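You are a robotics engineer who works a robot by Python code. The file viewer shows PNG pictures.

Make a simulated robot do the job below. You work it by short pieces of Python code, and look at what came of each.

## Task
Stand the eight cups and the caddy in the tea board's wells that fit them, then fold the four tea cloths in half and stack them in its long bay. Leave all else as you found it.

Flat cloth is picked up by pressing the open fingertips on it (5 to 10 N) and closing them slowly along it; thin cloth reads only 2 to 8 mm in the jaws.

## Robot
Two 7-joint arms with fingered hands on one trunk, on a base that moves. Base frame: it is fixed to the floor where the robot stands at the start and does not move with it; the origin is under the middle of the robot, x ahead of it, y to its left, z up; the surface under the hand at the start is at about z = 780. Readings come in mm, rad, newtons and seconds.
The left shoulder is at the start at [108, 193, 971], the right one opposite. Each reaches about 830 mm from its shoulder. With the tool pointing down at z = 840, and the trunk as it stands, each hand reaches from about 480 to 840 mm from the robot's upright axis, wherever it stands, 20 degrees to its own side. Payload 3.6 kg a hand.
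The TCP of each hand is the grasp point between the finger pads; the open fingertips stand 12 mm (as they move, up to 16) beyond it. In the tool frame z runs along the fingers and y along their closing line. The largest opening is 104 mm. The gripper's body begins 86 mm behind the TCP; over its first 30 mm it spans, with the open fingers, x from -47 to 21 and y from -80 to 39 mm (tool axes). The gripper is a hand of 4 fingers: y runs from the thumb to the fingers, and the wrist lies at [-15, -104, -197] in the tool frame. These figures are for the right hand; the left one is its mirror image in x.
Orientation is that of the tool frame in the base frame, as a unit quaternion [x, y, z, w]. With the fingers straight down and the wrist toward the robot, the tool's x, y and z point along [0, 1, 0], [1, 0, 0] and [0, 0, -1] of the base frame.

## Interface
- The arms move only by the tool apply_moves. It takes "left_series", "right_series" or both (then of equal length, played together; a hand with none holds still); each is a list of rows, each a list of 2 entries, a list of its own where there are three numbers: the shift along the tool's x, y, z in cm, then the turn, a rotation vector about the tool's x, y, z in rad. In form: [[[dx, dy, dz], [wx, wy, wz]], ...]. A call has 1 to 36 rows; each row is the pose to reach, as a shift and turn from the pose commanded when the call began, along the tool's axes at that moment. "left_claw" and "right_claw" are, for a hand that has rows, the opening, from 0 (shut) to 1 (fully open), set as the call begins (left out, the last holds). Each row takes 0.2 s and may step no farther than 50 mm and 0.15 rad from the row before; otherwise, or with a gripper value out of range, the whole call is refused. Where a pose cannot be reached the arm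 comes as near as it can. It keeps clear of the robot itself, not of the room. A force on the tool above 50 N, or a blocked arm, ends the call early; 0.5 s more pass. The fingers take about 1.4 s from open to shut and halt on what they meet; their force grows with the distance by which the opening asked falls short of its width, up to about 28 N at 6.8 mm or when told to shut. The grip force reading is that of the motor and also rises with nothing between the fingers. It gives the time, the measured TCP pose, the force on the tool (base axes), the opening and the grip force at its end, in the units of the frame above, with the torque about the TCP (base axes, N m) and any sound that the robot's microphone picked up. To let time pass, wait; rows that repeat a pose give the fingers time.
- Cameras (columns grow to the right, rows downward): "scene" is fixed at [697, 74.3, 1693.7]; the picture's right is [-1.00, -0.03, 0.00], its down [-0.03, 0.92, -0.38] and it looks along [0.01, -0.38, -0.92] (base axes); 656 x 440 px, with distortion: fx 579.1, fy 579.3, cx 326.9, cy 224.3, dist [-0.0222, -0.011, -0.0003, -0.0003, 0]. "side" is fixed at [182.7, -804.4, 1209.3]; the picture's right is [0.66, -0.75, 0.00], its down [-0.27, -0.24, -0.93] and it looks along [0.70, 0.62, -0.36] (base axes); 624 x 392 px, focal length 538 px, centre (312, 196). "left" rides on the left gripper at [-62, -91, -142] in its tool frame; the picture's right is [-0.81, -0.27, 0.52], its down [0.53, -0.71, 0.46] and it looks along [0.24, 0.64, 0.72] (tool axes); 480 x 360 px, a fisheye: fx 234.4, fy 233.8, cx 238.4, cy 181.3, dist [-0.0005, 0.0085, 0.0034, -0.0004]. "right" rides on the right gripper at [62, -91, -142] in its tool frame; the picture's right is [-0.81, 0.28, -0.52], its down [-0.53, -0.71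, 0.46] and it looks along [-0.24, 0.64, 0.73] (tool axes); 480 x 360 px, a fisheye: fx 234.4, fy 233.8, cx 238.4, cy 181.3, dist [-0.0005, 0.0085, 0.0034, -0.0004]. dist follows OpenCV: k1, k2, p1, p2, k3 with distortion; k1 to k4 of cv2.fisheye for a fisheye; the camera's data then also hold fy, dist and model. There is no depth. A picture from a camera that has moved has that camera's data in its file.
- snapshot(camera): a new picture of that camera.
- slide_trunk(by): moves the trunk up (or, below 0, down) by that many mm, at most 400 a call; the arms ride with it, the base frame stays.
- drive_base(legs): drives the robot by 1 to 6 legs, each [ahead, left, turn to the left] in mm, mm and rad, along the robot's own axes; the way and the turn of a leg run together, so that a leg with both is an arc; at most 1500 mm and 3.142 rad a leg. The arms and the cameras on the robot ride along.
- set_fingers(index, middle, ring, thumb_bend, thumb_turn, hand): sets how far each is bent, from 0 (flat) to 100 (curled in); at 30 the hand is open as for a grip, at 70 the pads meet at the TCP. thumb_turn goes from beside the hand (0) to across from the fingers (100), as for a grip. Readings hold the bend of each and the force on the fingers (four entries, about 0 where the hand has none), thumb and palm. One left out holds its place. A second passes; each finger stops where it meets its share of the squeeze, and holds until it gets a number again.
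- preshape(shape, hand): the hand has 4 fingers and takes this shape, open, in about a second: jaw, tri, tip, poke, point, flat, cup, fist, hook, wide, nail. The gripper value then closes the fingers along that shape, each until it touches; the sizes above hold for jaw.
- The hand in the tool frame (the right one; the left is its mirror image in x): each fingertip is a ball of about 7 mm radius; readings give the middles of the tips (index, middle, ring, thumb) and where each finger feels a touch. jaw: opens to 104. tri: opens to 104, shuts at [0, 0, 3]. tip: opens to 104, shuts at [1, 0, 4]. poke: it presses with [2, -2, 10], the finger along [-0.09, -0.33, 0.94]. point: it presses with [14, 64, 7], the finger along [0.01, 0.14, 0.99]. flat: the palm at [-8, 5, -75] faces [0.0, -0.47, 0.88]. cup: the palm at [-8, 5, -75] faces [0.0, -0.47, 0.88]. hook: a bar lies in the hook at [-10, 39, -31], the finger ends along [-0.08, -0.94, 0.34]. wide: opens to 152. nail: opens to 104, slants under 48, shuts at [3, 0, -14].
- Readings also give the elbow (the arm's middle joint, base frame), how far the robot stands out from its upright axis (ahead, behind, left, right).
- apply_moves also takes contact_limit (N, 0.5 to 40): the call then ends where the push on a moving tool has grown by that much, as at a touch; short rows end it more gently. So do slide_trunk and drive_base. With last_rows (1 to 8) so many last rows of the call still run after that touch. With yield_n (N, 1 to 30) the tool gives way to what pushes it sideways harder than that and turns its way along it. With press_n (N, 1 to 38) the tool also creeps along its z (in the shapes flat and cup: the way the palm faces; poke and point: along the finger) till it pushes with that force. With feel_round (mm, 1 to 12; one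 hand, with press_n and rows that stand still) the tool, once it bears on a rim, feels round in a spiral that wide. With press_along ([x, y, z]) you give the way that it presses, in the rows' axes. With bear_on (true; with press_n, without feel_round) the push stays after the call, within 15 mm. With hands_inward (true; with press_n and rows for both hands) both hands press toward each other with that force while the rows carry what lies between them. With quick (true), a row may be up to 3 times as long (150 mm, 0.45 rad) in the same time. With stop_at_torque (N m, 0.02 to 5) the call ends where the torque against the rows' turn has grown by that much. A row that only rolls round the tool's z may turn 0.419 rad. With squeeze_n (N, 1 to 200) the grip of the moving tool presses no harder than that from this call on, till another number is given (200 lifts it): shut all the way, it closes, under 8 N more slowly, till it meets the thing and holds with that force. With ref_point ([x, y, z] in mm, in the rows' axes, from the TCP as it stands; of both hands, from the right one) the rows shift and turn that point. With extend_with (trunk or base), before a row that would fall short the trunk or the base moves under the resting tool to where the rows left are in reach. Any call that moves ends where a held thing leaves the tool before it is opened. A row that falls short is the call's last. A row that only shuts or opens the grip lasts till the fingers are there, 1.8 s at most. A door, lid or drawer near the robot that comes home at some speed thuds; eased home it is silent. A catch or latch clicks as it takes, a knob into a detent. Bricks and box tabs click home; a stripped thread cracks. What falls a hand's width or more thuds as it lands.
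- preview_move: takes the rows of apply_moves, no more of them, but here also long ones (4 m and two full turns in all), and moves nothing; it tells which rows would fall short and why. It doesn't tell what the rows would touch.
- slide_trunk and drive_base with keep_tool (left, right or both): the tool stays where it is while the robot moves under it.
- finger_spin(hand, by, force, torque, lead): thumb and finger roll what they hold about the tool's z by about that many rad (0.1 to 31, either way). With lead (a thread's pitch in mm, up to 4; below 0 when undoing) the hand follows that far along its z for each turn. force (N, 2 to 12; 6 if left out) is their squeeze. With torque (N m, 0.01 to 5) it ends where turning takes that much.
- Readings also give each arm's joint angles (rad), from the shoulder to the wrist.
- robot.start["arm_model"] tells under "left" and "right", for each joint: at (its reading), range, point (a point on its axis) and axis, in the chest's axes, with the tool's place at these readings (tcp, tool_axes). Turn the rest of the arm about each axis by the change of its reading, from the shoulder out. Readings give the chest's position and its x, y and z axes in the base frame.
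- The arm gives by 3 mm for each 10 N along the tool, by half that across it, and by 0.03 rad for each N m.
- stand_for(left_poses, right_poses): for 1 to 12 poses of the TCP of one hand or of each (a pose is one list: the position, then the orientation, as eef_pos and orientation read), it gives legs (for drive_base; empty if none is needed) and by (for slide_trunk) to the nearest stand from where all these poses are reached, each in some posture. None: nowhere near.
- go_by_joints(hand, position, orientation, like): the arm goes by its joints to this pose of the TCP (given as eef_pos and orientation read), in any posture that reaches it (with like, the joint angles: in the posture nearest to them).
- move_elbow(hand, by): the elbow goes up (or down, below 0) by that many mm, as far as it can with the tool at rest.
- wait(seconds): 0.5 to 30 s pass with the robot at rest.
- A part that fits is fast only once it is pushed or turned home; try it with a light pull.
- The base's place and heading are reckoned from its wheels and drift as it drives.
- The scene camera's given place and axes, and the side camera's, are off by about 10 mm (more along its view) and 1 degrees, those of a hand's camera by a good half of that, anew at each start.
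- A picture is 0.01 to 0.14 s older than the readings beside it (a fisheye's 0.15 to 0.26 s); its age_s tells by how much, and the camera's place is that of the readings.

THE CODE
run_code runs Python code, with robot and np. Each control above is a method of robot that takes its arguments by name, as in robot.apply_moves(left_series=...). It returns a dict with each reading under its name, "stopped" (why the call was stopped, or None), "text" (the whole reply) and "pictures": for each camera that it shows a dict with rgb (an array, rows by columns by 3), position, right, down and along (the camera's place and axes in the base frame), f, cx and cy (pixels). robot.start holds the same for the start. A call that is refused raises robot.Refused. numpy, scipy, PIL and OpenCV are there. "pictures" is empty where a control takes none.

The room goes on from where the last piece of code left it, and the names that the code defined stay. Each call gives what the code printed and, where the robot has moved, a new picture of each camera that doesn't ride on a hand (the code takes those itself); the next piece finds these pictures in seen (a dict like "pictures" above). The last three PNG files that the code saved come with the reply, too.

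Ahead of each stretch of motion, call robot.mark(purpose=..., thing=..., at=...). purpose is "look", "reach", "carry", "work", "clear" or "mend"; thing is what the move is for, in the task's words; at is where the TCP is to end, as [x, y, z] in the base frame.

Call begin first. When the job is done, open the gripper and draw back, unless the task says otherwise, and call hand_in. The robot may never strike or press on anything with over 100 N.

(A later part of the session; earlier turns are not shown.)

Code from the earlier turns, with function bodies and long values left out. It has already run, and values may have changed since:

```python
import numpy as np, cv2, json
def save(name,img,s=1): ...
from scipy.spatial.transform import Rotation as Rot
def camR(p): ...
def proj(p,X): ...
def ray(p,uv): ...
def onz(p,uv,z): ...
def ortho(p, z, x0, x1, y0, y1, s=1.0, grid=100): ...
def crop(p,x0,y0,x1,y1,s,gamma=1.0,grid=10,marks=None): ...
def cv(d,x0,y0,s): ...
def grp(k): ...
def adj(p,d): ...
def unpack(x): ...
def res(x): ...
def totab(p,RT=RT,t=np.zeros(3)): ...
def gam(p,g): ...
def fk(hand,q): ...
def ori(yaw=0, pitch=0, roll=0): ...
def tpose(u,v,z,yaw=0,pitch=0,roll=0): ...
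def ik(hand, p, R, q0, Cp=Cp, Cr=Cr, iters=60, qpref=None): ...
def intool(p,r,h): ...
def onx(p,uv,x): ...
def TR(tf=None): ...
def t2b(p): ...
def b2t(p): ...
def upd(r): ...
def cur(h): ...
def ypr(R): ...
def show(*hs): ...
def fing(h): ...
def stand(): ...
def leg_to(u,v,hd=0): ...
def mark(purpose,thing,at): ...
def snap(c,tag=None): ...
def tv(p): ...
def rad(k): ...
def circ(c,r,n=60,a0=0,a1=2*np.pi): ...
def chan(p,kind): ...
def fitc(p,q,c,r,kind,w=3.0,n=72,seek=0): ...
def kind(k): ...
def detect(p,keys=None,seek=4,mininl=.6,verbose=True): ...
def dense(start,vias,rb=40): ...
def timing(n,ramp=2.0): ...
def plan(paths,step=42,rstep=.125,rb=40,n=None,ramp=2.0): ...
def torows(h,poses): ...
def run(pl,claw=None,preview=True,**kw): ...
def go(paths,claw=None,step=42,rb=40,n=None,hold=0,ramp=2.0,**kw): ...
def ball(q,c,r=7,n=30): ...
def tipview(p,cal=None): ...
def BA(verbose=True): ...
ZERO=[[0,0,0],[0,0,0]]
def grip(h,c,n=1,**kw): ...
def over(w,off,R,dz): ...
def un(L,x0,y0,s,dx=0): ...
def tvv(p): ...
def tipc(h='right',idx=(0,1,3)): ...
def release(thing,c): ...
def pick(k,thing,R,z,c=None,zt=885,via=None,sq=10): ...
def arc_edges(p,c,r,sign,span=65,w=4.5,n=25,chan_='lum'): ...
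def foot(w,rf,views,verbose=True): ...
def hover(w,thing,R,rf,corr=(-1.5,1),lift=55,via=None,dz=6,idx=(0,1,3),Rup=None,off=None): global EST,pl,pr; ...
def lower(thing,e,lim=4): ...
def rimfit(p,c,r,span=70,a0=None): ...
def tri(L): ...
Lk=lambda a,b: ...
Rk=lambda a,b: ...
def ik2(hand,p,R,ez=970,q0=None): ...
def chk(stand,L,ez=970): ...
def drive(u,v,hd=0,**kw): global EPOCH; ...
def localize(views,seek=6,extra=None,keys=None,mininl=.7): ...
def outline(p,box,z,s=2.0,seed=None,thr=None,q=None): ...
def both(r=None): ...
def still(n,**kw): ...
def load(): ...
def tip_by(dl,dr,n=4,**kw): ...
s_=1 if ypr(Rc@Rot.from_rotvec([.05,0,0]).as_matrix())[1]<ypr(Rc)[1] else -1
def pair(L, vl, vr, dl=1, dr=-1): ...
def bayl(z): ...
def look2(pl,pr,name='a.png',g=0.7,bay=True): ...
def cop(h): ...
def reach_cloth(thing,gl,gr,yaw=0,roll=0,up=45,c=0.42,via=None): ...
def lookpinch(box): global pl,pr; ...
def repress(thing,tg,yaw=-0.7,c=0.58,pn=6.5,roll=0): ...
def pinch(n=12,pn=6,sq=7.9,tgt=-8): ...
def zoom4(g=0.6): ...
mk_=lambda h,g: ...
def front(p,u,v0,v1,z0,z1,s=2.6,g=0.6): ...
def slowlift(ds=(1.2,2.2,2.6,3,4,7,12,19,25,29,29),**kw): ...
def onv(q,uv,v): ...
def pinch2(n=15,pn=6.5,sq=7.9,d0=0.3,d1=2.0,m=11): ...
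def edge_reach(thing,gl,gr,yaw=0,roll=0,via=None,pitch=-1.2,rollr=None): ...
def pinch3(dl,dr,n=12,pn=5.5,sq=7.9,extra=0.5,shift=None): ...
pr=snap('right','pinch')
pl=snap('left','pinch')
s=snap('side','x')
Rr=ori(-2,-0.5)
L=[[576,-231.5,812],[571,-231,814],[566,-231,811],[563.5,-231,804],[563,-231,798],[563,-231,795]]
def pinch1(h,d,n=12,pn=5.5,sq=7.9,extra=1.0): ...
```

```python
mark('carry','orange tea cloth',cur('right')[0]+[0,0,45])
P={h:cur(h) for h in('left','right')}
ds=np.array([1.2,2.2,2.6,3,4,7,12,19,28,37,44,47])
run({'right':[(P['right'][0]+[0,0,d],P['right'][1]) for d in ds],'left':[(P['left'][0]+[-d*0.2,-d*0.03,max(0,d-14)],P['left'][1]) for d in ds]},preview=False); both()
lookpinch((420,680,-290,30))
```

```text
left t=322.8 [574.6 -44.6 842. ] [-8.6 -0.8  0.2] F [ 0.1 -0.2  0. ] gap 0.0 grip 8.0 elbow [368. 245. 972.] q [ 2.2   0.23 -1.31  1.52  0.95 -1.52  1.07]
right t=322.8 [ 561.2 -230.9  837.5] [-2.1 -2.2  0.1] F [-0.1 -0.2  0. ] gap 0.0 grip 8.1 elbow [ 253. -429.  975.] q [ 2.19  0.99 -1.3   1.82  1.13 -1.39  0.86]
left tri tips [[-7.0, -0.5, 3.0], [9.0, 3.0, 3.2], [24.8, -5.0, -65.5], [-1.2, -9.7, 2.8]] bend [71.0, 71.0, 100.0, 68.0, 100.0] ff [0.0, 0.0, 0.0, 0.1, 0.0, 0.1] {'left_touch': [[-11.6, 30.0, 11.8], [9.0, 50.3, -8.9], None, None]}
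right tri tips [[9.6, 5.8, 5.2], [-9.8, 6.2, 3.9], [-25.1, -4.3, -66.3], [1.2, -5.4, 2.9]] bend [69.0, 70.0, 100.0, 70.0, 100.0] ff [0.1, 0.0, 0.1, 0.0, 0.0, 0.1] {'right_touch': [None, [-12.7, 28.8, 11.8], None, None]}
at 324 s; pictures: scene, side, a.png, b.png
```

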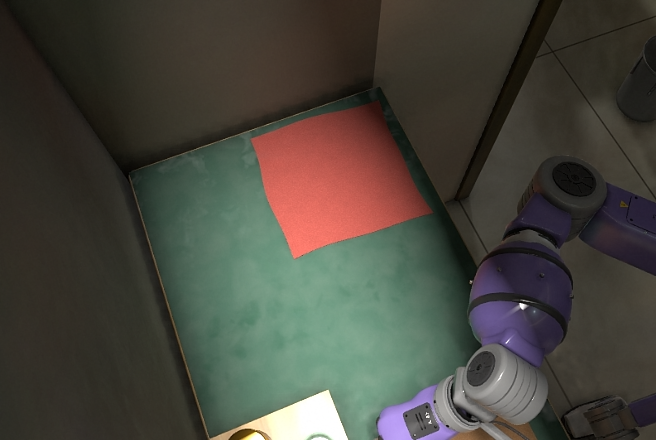

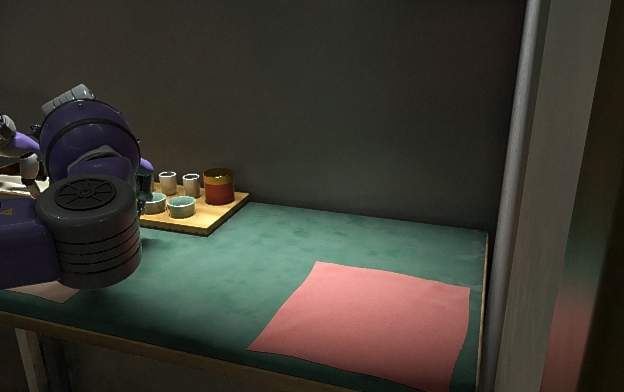

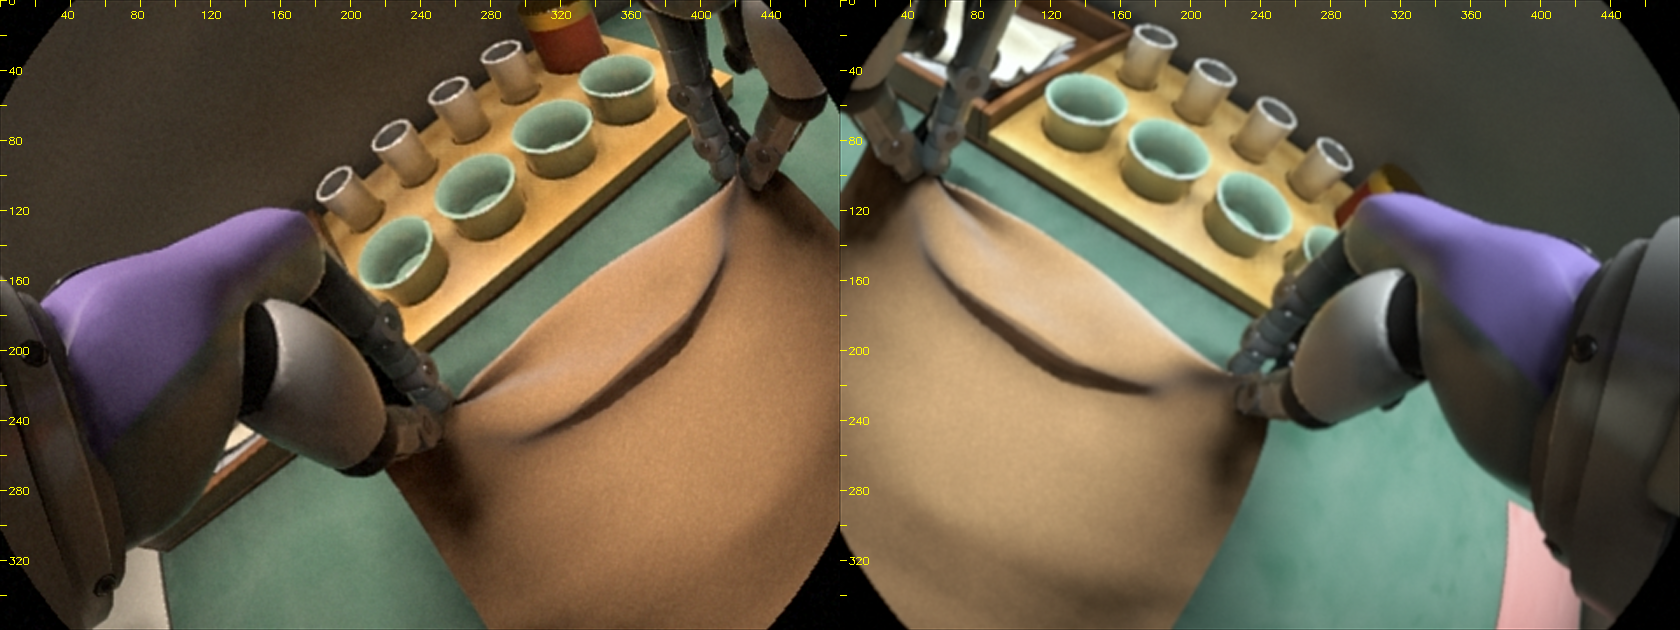

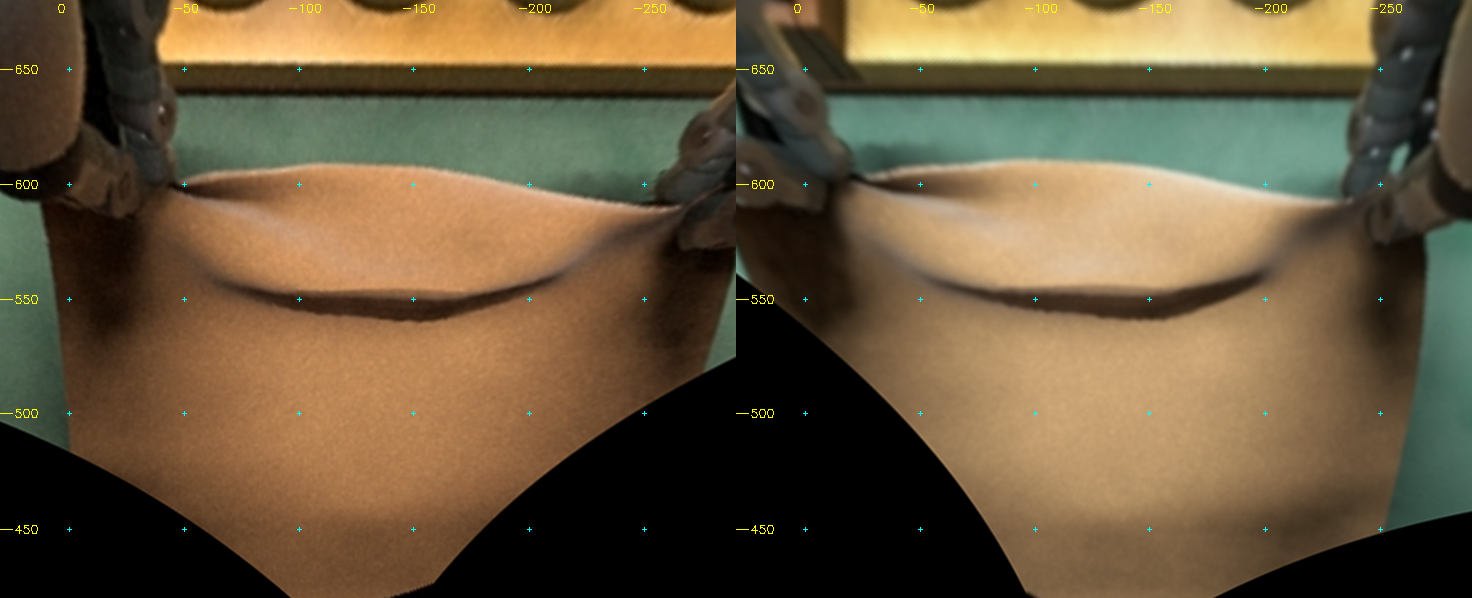

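```python
vl,vr=215.2,28.8
mark('carry','orange tea cloth',[608,vr,1062])
go(pair([(560,-259.7,910,3,30),(545,-252,1045,14,60),(610,0,1062,26)],vl,vr,dl=2,dr=-2),step=30,ramp=4,hold=1); both()
pr=snap('right','hang'); pl=snap('left','hang'); s=snap('side','x'); look2(pl,pr,bay=False,g=0.6)
save('b.png',np.hstack([front(p,618,-30,290,790,1100) for p in (pl,pr)]))
save('c.png',crop(s,0,110,120,240,6,0.6,10))
```

```text
left t=328.0 [ 613.2  214.6 1062.1] [-0.1 25.9  0.1] F [-0.1 -0.2 -0.2] gap 0.0 grip 7.9 elbow [ 278.  416. 1034.] q [ 2.43  0.84 -1.1   1.73  0.96 -1.4   0.81]
right t=328.0 [ 608.    28.3 1062.6] [ 0.3 26.3 -0.1] F [-0.2  0.1  0. ] gap 0.0 grip 7.6 elbow [ 346. -244. 1086.] q [ 2.58  0.28 -1.31  1.55  0.83 -1.55  1.17]
left tri tips [[-7.0, -0.5, 3.0], [9.0, 3.0, 3.2], [24.8, -5.0, -65.5], [-0.8, -9.0, 2.4]] bend [71.0, 71.0, 100.0, 68.0, 100.0] ff [0.1, 0.1, 0.1, 0.0, 0.0, 0.1] {'left_touch': [[-11.6, 30.0, 11.8], [9.0, 50.3, -8.9], None, None]}
right tri tips [[9.6, 5.8, 5.2], [-9.8, 6.2, 3.9], [-25.1, -4.3, -66.3], [1.2, -5.4, 2.9]] bend [69.0, 70.0, 100.0, 70.0, 100.0] ff [0.1, 0.0, 0.0, 0.0, 0.1, 0.0] {'right_touch': [None, [-12.7, 28.8, 11.8], None, None]}
at 329 s; pictures: scene, side, a.png, b.png, c.png
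```

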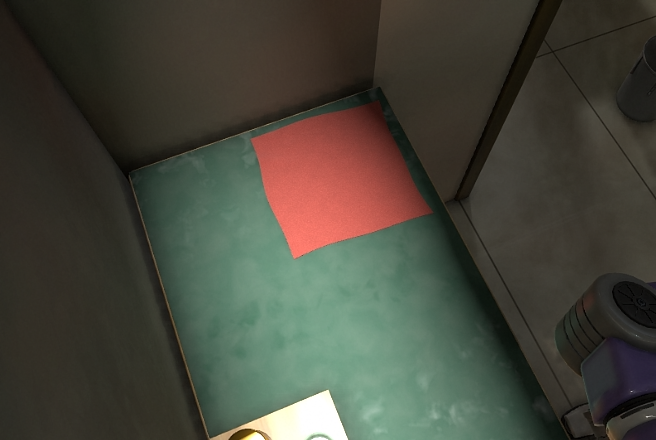

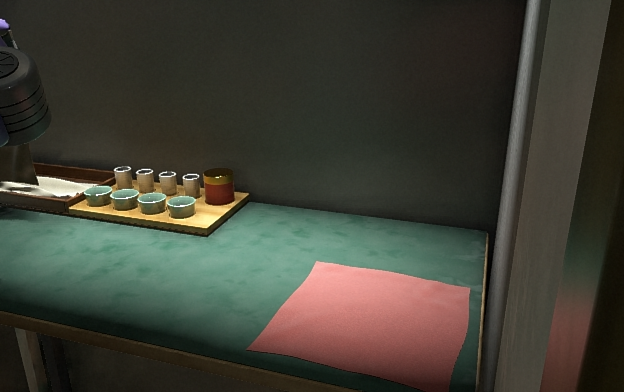

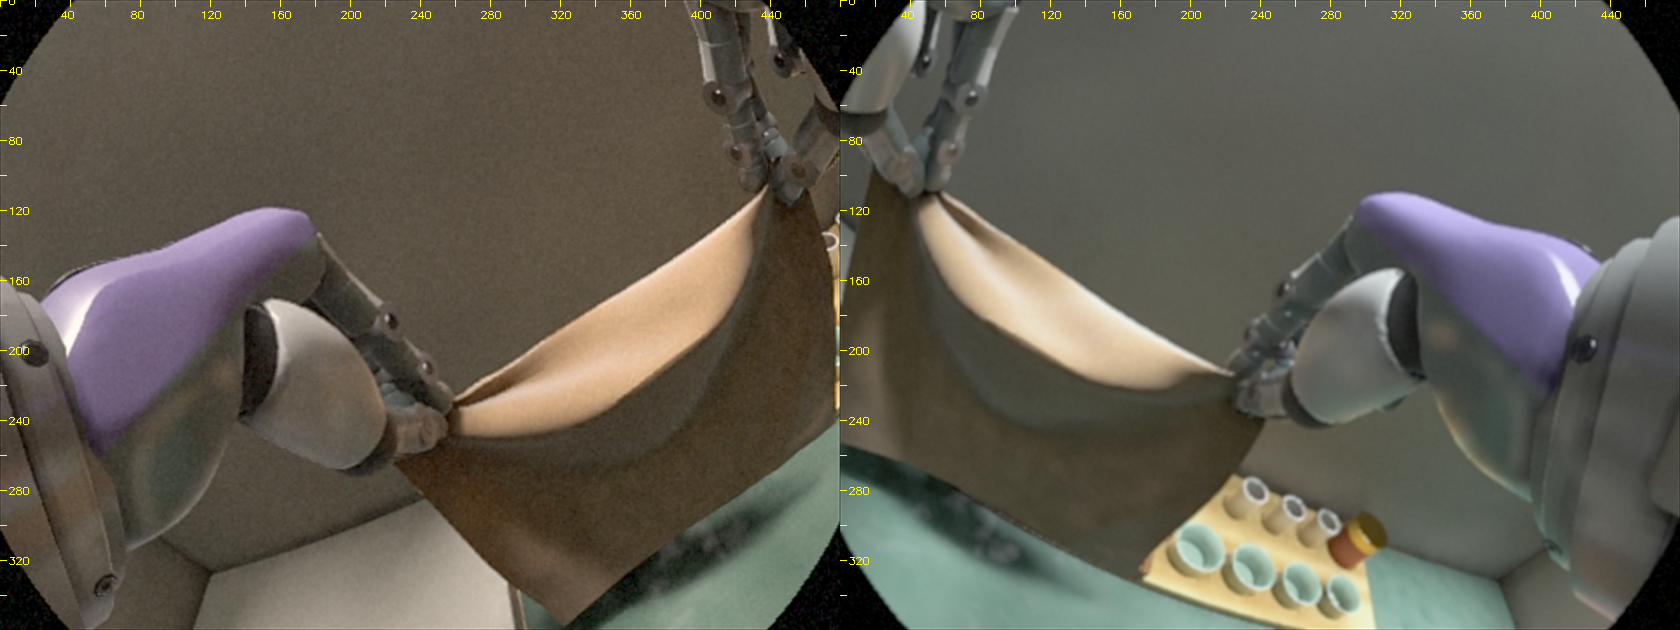

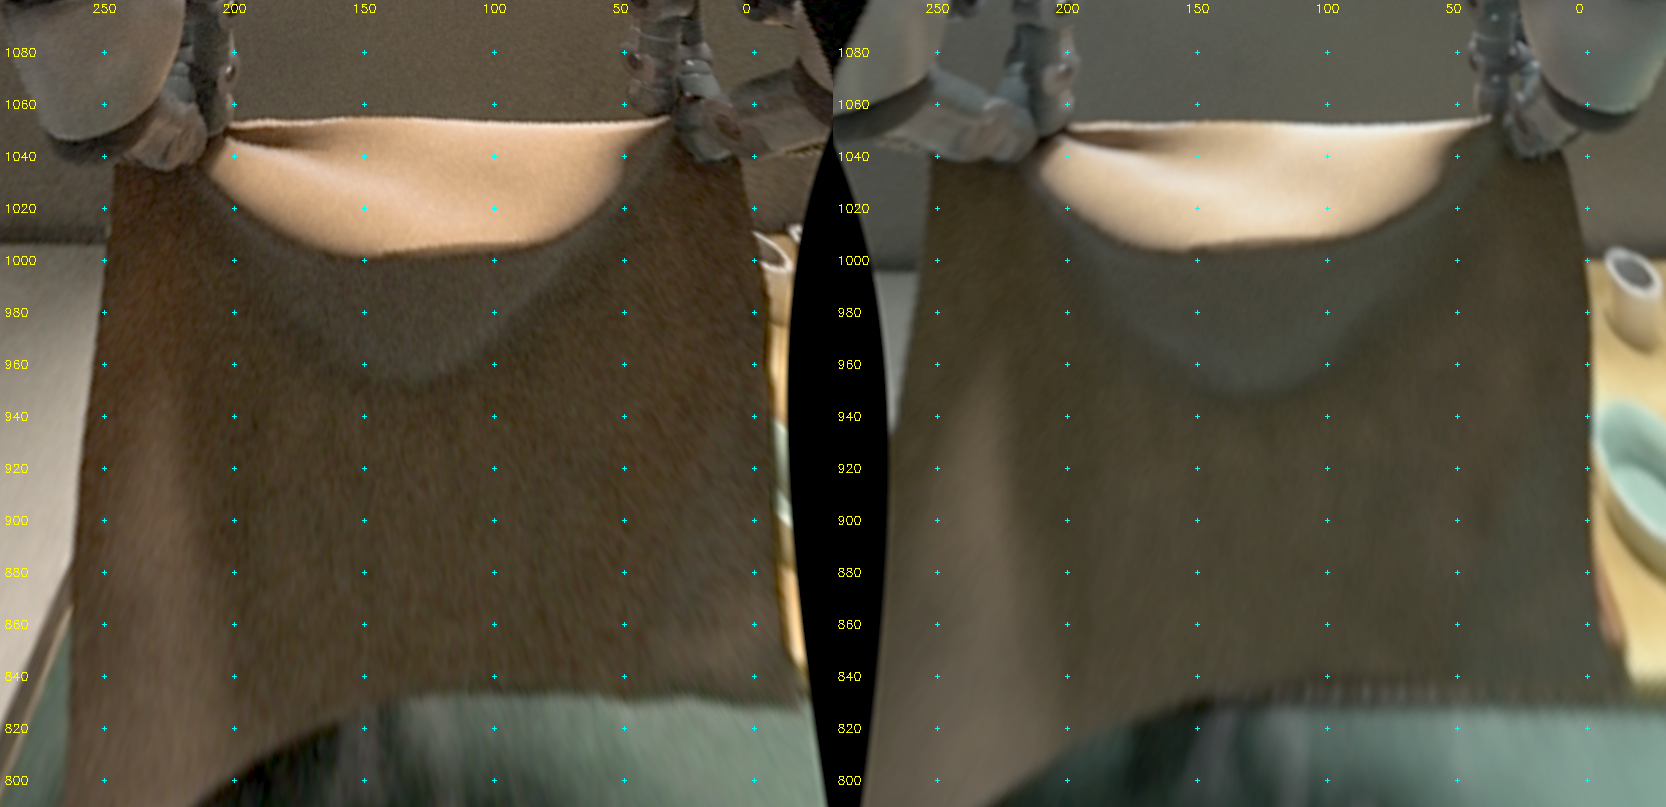

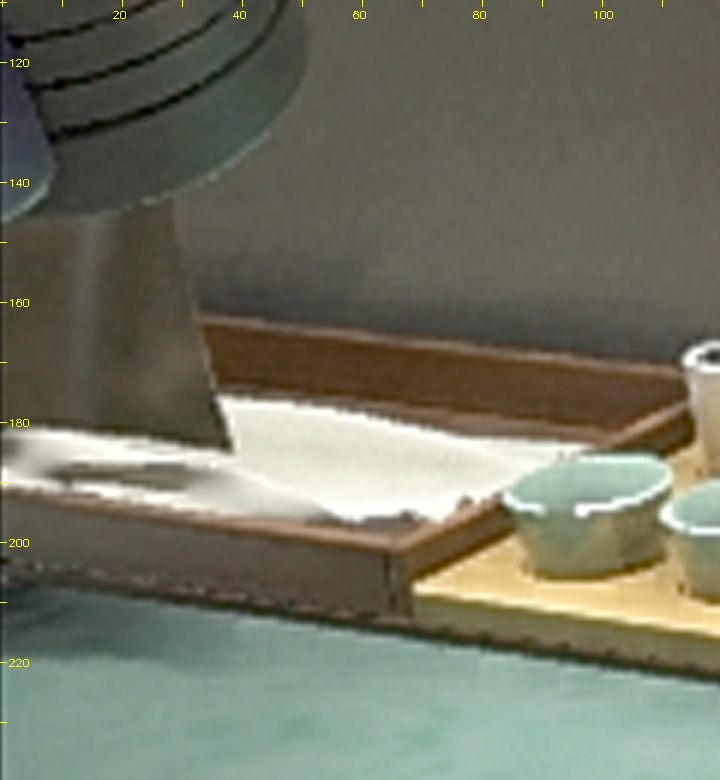

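```python
pr=snap('right','hang'); pl=snap('left','hang'); s=snap('side','x')
save('c.png',np.hstack([crop(s,10,155,70,215,7,0.6,10),crop(pr,140,300,200,360,7,0.5,10),crop(pl,420,215,480,275,7,0.5,10),crop(pl,290,300,350,360,7,0.5,10)]))
save('b.png',np.hstack([front(p,612,-30,290,770,1100,g=.5) for p in (pl,pr)]))
```

```text
at 329 s; pictures: c.png, b.png
```

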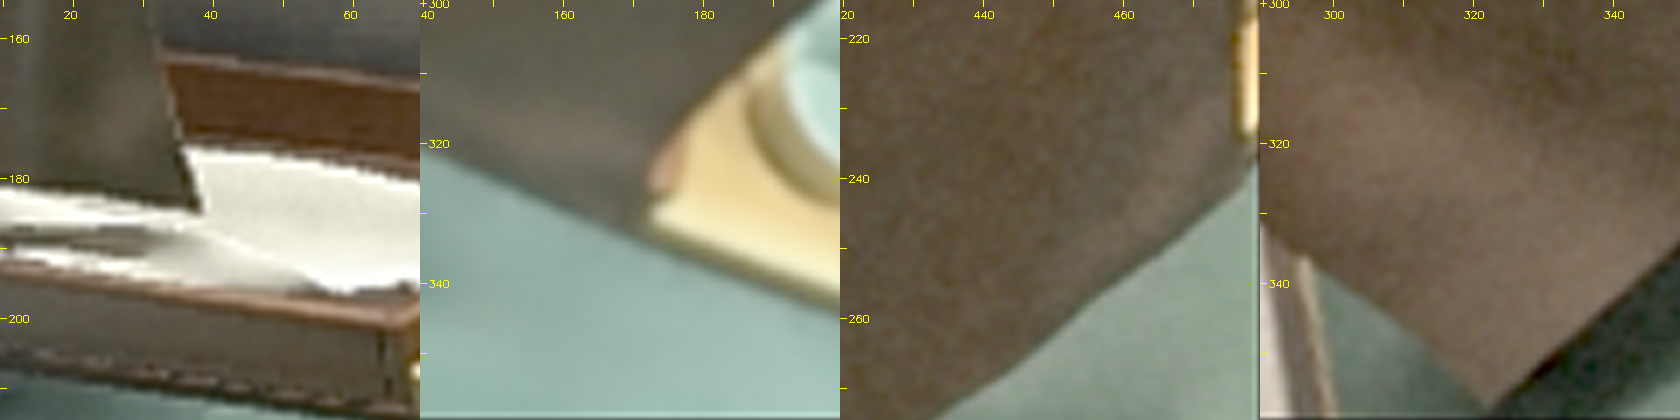

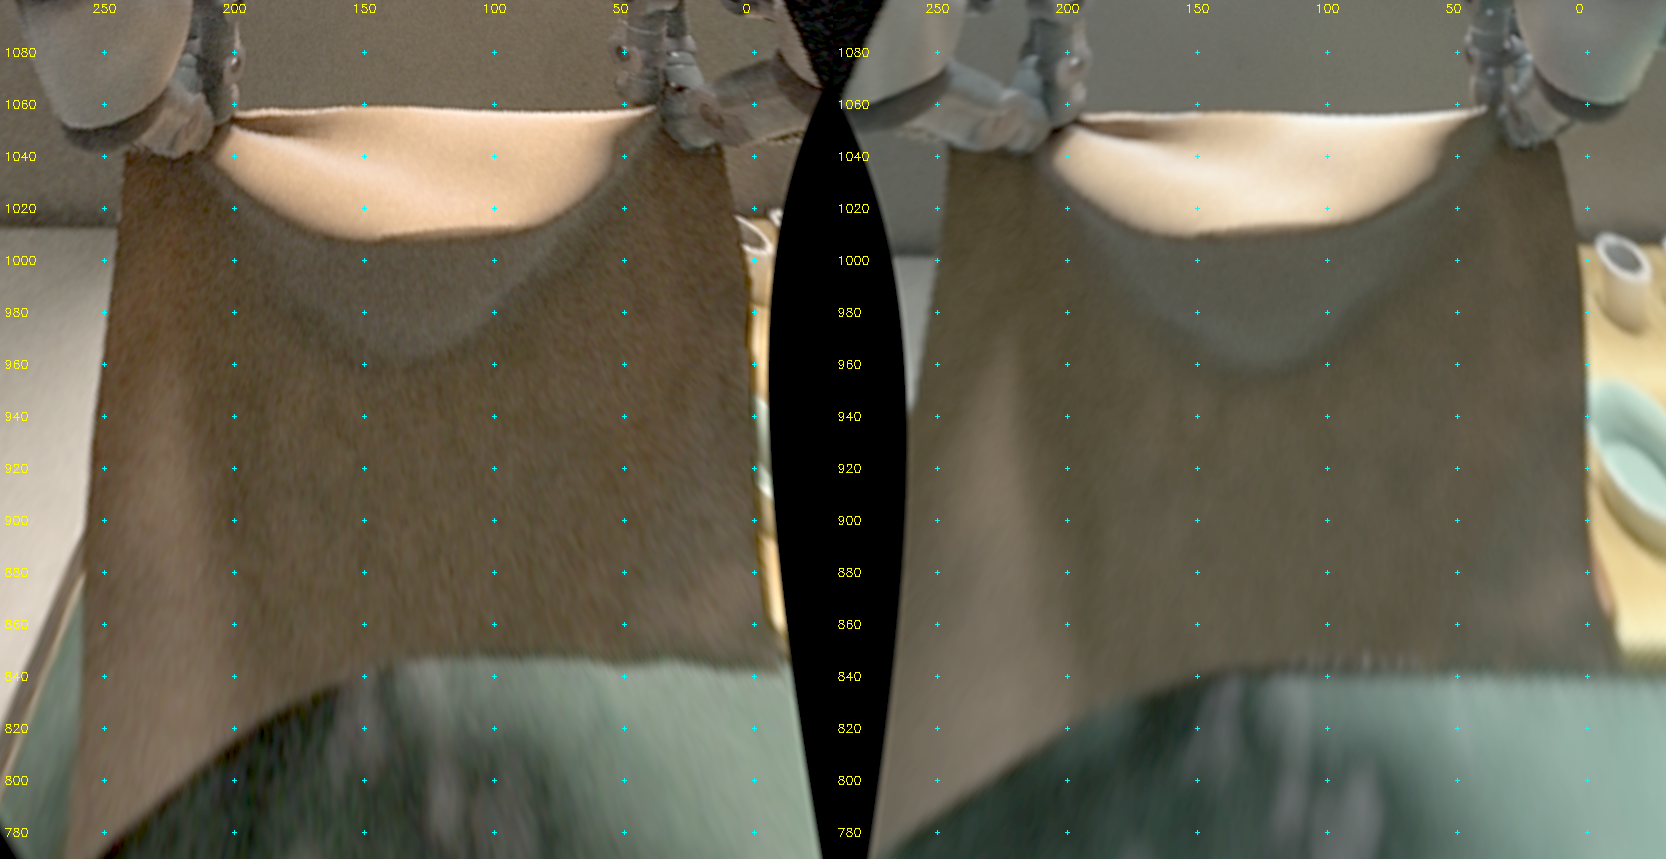

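```python
print(tri([(s,(38.6,185.2)),(pr,(170,331)),(pl,(478,237))]), tri([(s,(38.6,185.2)),(pr,(170,331))]))
q=tvv(pl)
for z in (850,840,830,820): print(z,onz(q,np.array([322.,357.5]),z).round(1))
q=tvv(pr)
for z in (850,840,830): print(z,onz(q,np.array([1.,257.]),z).round(1), onz(q,np.array([100.,297.]),z).round(1))
```

```text
[607.22715067  -6.10028357 856.26204148] [606.01596032  -6.45315756 856.31510166]
850 [581.8 240.3 850. ]
840 [585.1 243.2 840. ]
830 [588.5 246.1 830. ]
820 [591.8 248.9 820. ]
850 [576.1 228.7 850. ] [611.5  93.4 850. ]
840 [579.9 233.5 840. ] [616.4  93.6 840. ]
830 [583.6 238.3 830. ] [621.3  93.9 830. ]
at 329 s; pictures: none, as the robot has not moved
```

```python
def pair2(L,vl,vr):
    # rows: (u_left,u_right,z_left,z_right,pitch[,blend])
    return {'left':[(np.array([w[0],vl,w[2]],float),ori(0,w[4]))+tuple(w[5:]) for w in L],'right':[(np.array([w[1],vr,w[3]],float),ori(0,w[4]))+tuple(w[5:]) for w in L]}
vl,vr=217,31
PL=pair2([(712,700,1062,1048,31,60),(812,794,1046,1031,37,22),(812,794,1011,996,36,8),(766,756,1000,985,31,20),(712,706,960,945,24,20),(672,667,922,907,18,20),(636,632,886,871,15)],vl,vr)
mark('carry','orange tea cloth',[632,vr,871])
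go(PL,step=19,ramp=4,hold=1); both()
lookpinch((620,860,-40,290))
```

```text
left t=334.5 [635.9 217.8 885.5] [-0.3 15.  -0.1] F [ 0.   0.  -0.3] gap 0.0 grip 8.4 elbow [280. 422. 968.] q [ 2.16  0.87 -1.22  1.73  0.88 -1.24  0.86]
right t=334.5 [631.7  30.7 870.9] [-0.3 14.8  0.1] F [ 0.1 -0.   0.2] gap 0.0 grip 8.1 elbow [ 365. -246.  993.] q [ 2.29  0.29 -1.44  1.54  0.74 -1.42  1.26]
left tri tips [[-7.0, -0.5, 3.0], [9.0, 3.0, 3.2], [24.8, -5.0, -65.5], [-0.8, -9.0, 2.4]] bend [71.0, 71.0, 100.0, 68.0, 100.0] ff [0.0, 0.1, 0.0, 0.0, 0.1, 0.1] {'left_touch': [[-11.6, 30.0, 11.8], [9.0, 50.3, -8.9], None, None]}
right tri tips [[9.6, 5.8, 5.2], [-9.8, 6.2, 3.9], [-25.1, -4.3, -66.3], [1.2, -5.4, 2.9]] bend [69.0, 70.0, 100.0, 70.0, 100.0] ff [0.0, 0.0, 0.0, 0.1, 0.0, 0.0] {'right_touch': [None, [-12.7, 28.8, 11.8], None, None]}
at 335 s; pictures: scene, side, a.png, b.png
```

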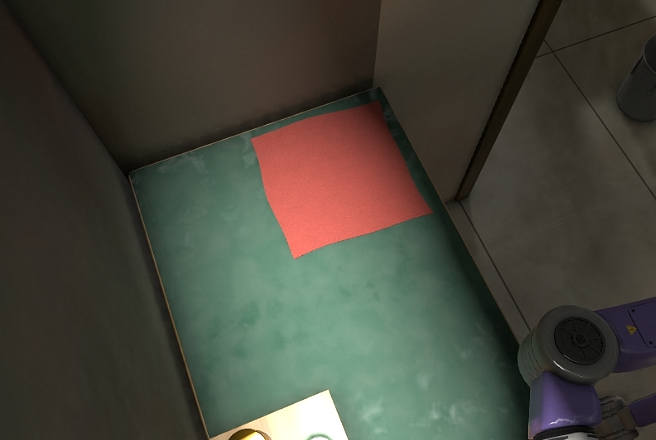

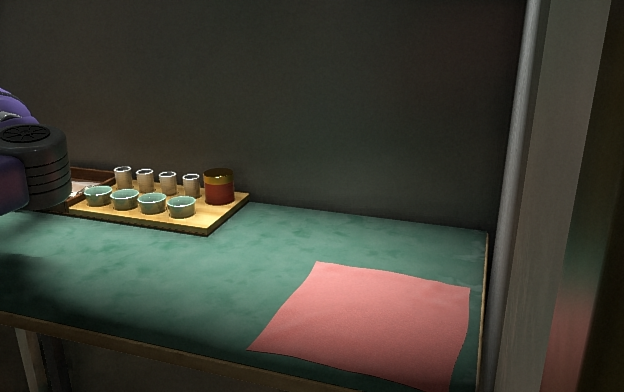

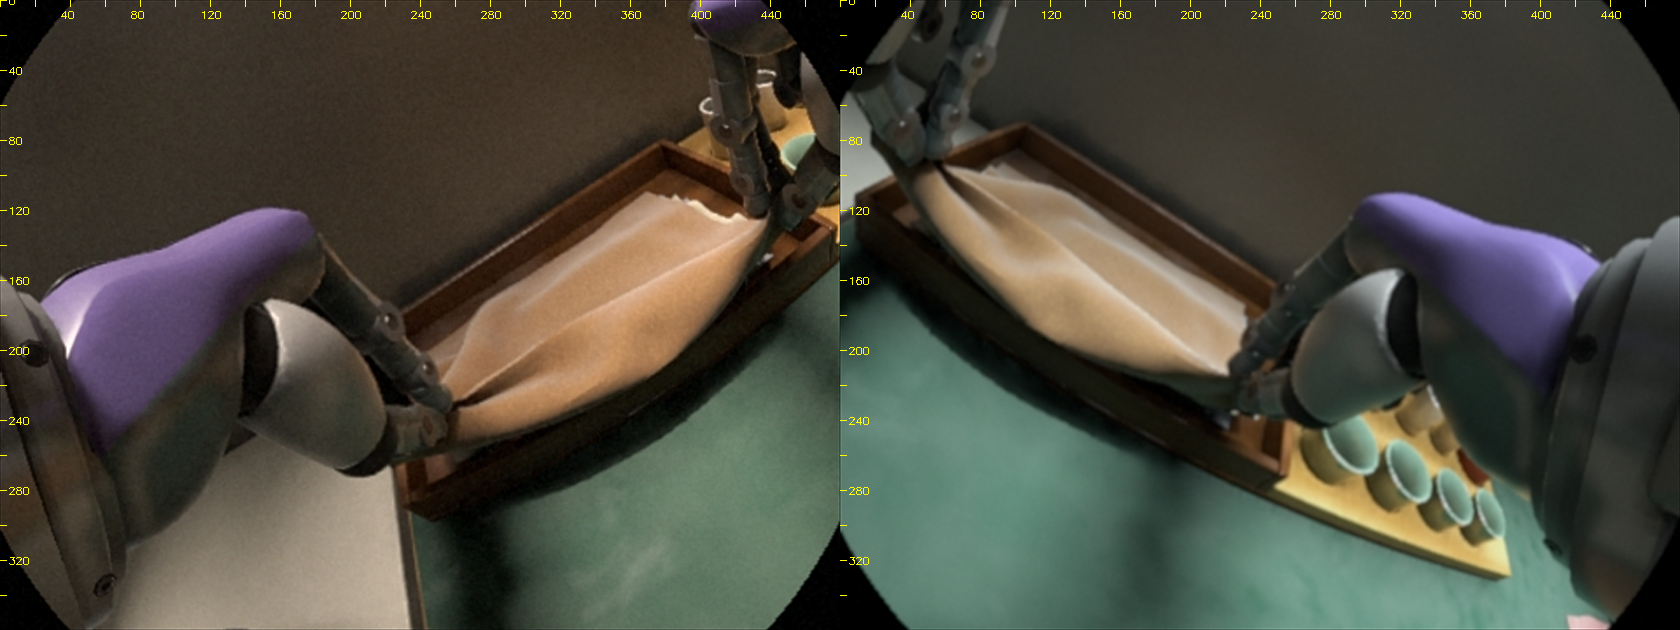

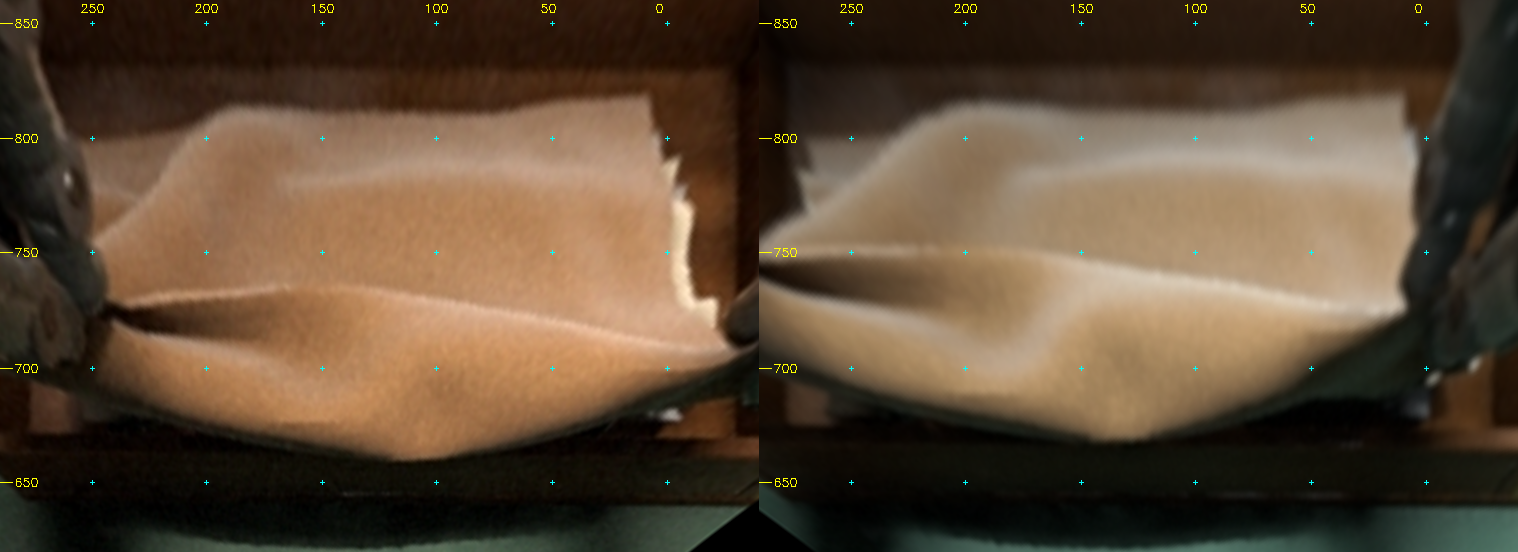

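```python
mark('work','orange tea cloth',[752,vr,821])
PL=pair2([(638,635,866,858,15,6),(695,694,866,858,15,25),(731,730,840,836,15,15),(753,752,822,821,16)],vl,vr)
go(PL,step=14,ramp=2,hold=1); both()
lookpinch((620,860,-40,290))
s=snap('side','x'); save('c.png',crop(s,15,130,135,215,10,0.6,10))
```

```text
left t=337.3 [753.4 217.6 822.1] [ 0.1 16.2 -0.3] F [0.2 0.1 0. ] gap 0.0 grip 7.4 elbow [334. 344. 947.] q [ 2.1   0.56 -1.25  1.1   0.84 -0.92  0.64]
right t=337.3 [751.7  31.3 821.4] [ 0.3 16.1 -0.2] F [-0.2  0.1  0.2] gap 0.0 grip 8.2 elbow [ 369. -164.  969.] q [ 2.2   0.03 -1.44  0.8   0.73 -1.    0.96]
left tri tips [[-7.0, -0.5, 3.0], [9.0, 3.0, 3.2], [24.8, -5.0, -65.5], [-0.8, -9.0, 2.4]] bend [71.0, 71.0, 100.0, 68.0, 100.0] ff [0.0, 0.0, 0.0, 0.1, 0.0, 0.0] {'left_touch': [[-11.6, 30.0, 11.8], [9.0, 50.3, -8.9], None, None]}
right tri tips [[9.6, 5.8, 5.2], [-9.8, 6.2, 3.9], [-25.1, -4.3, -66.3], [1.2, -5.4, 2.9]] bend [69.0, 70.0, 100.0, 70.0, 100.0] ff [0.0, 0.0, 0.0, 0.0, 0.0, 0.0] {'right_touch': [None, [-12.7, 28.8, 11.8], None, None]}
at 337 s; pictures: scene, side, a.png, b.png, c.png
```

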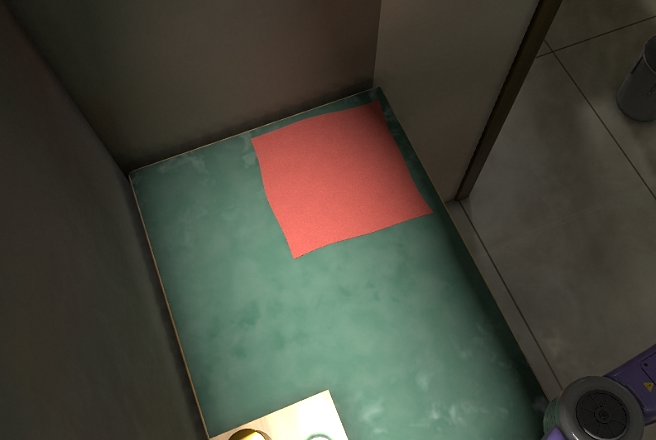

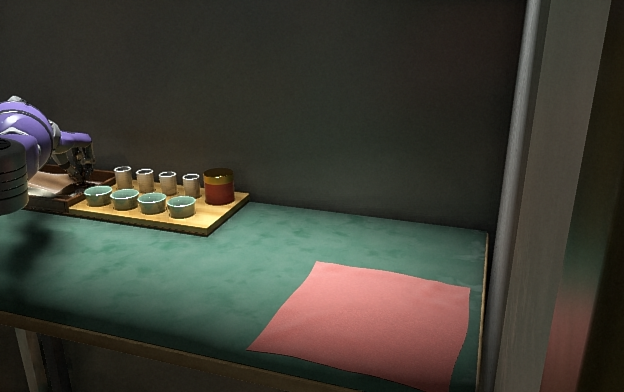

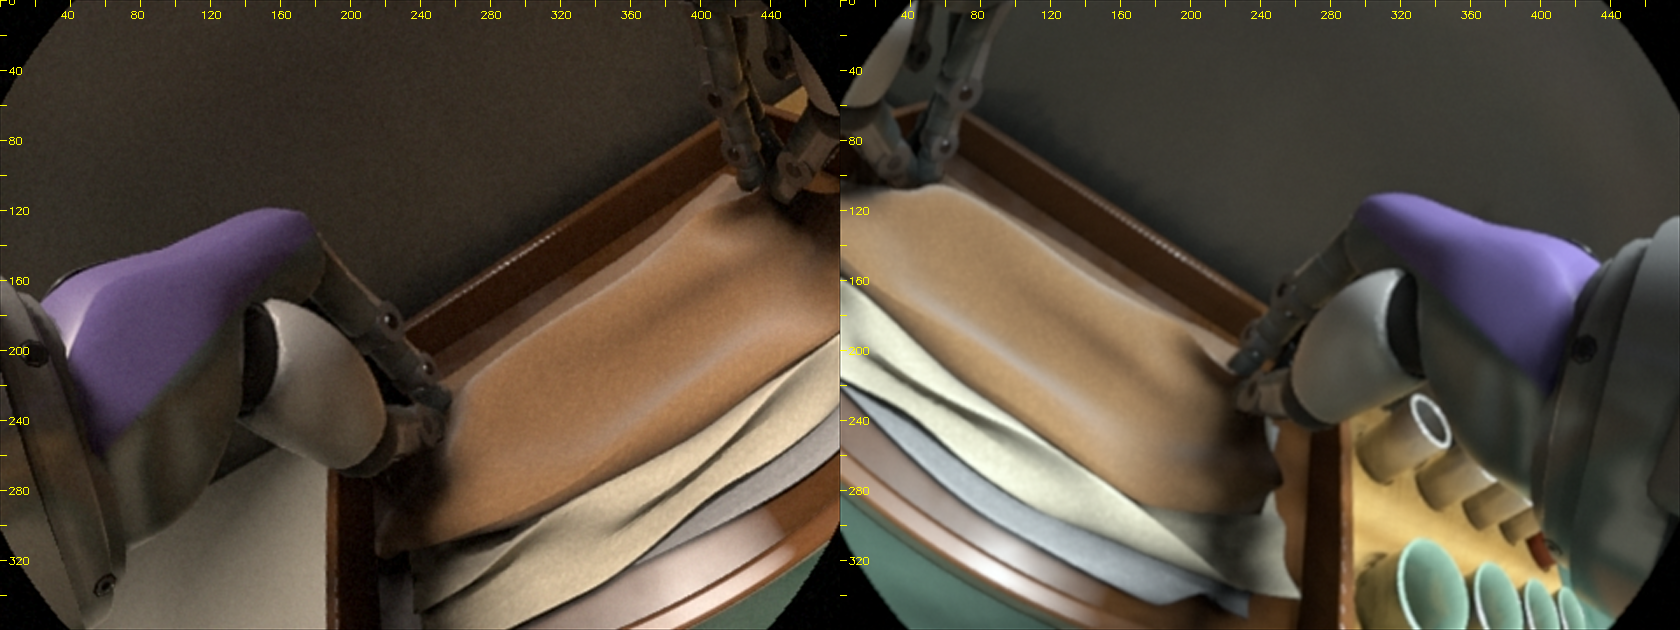

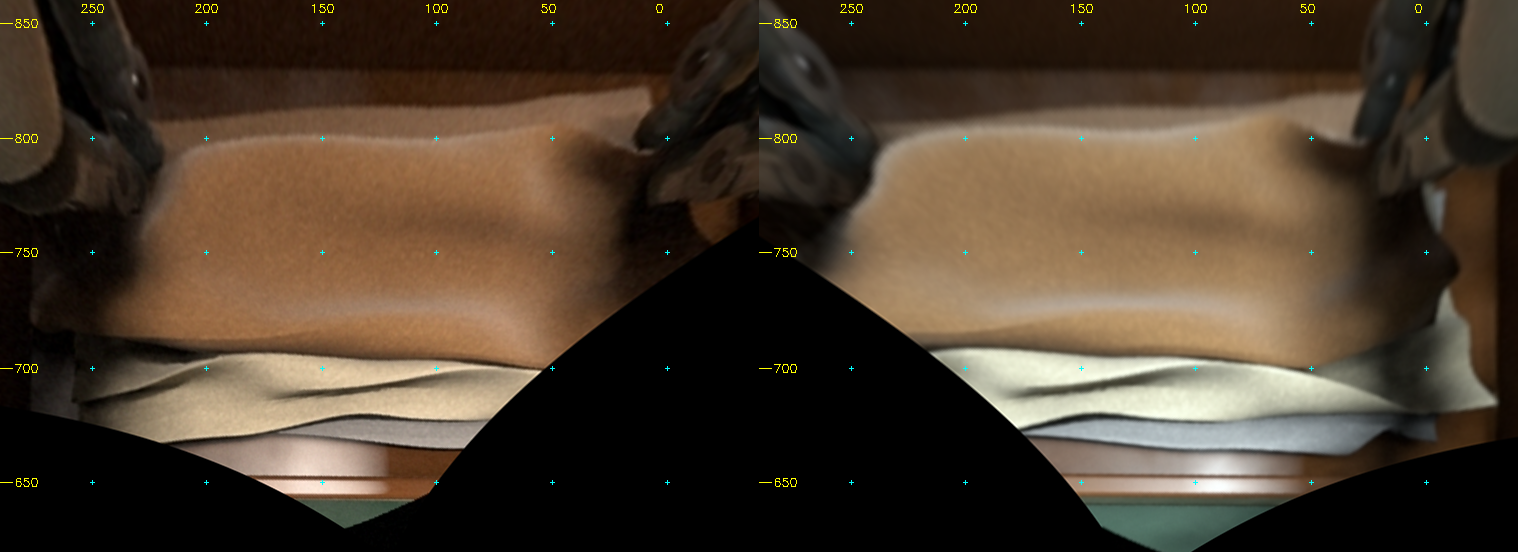

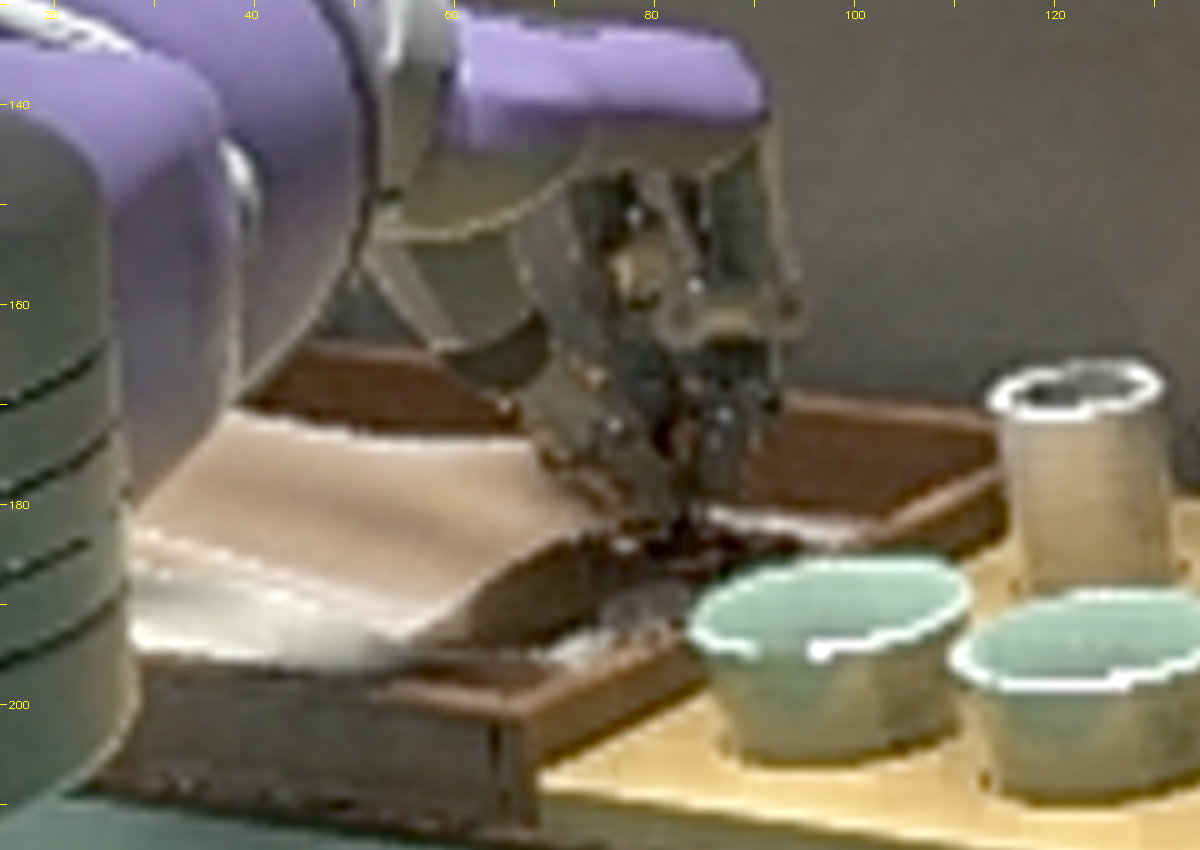

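```python
save('a.png',np.hstack([crop(pl,200,220,300,350,7.5,0.42,10),crop(pr,190,200,290,330,7.5,0.45,10)]))
save('b.png',np.hstack([crop(pl,390,80,480,210,7.5,0.42,10),crop(pr,0,70,90,200,7.5,0.45,10)]))
save('c.png',crop(s,40,165,110,205,18,0.45,10))
q=tvv(s)
for uv in [(57,194),(63,187),(71,183),(78,183),(73,191),(68,193),(100,183)]: print(uv,onv(q,uv,5).round(1))
```

```text
(57, 194) [655.6   5.  817.4]
(63, 187) [674.6   5.  825.9]
(71, 183) [698.    5.  826.6]
(78, 183) [717.6   5.  819.9]
(73, 191) [699.7   5.  808.1]
(68, 193) [685.    5.  808.9]
(100, 183) [783.8   5.  797.2]
at 337 s; pictures: a.png, b.png, c.png
```

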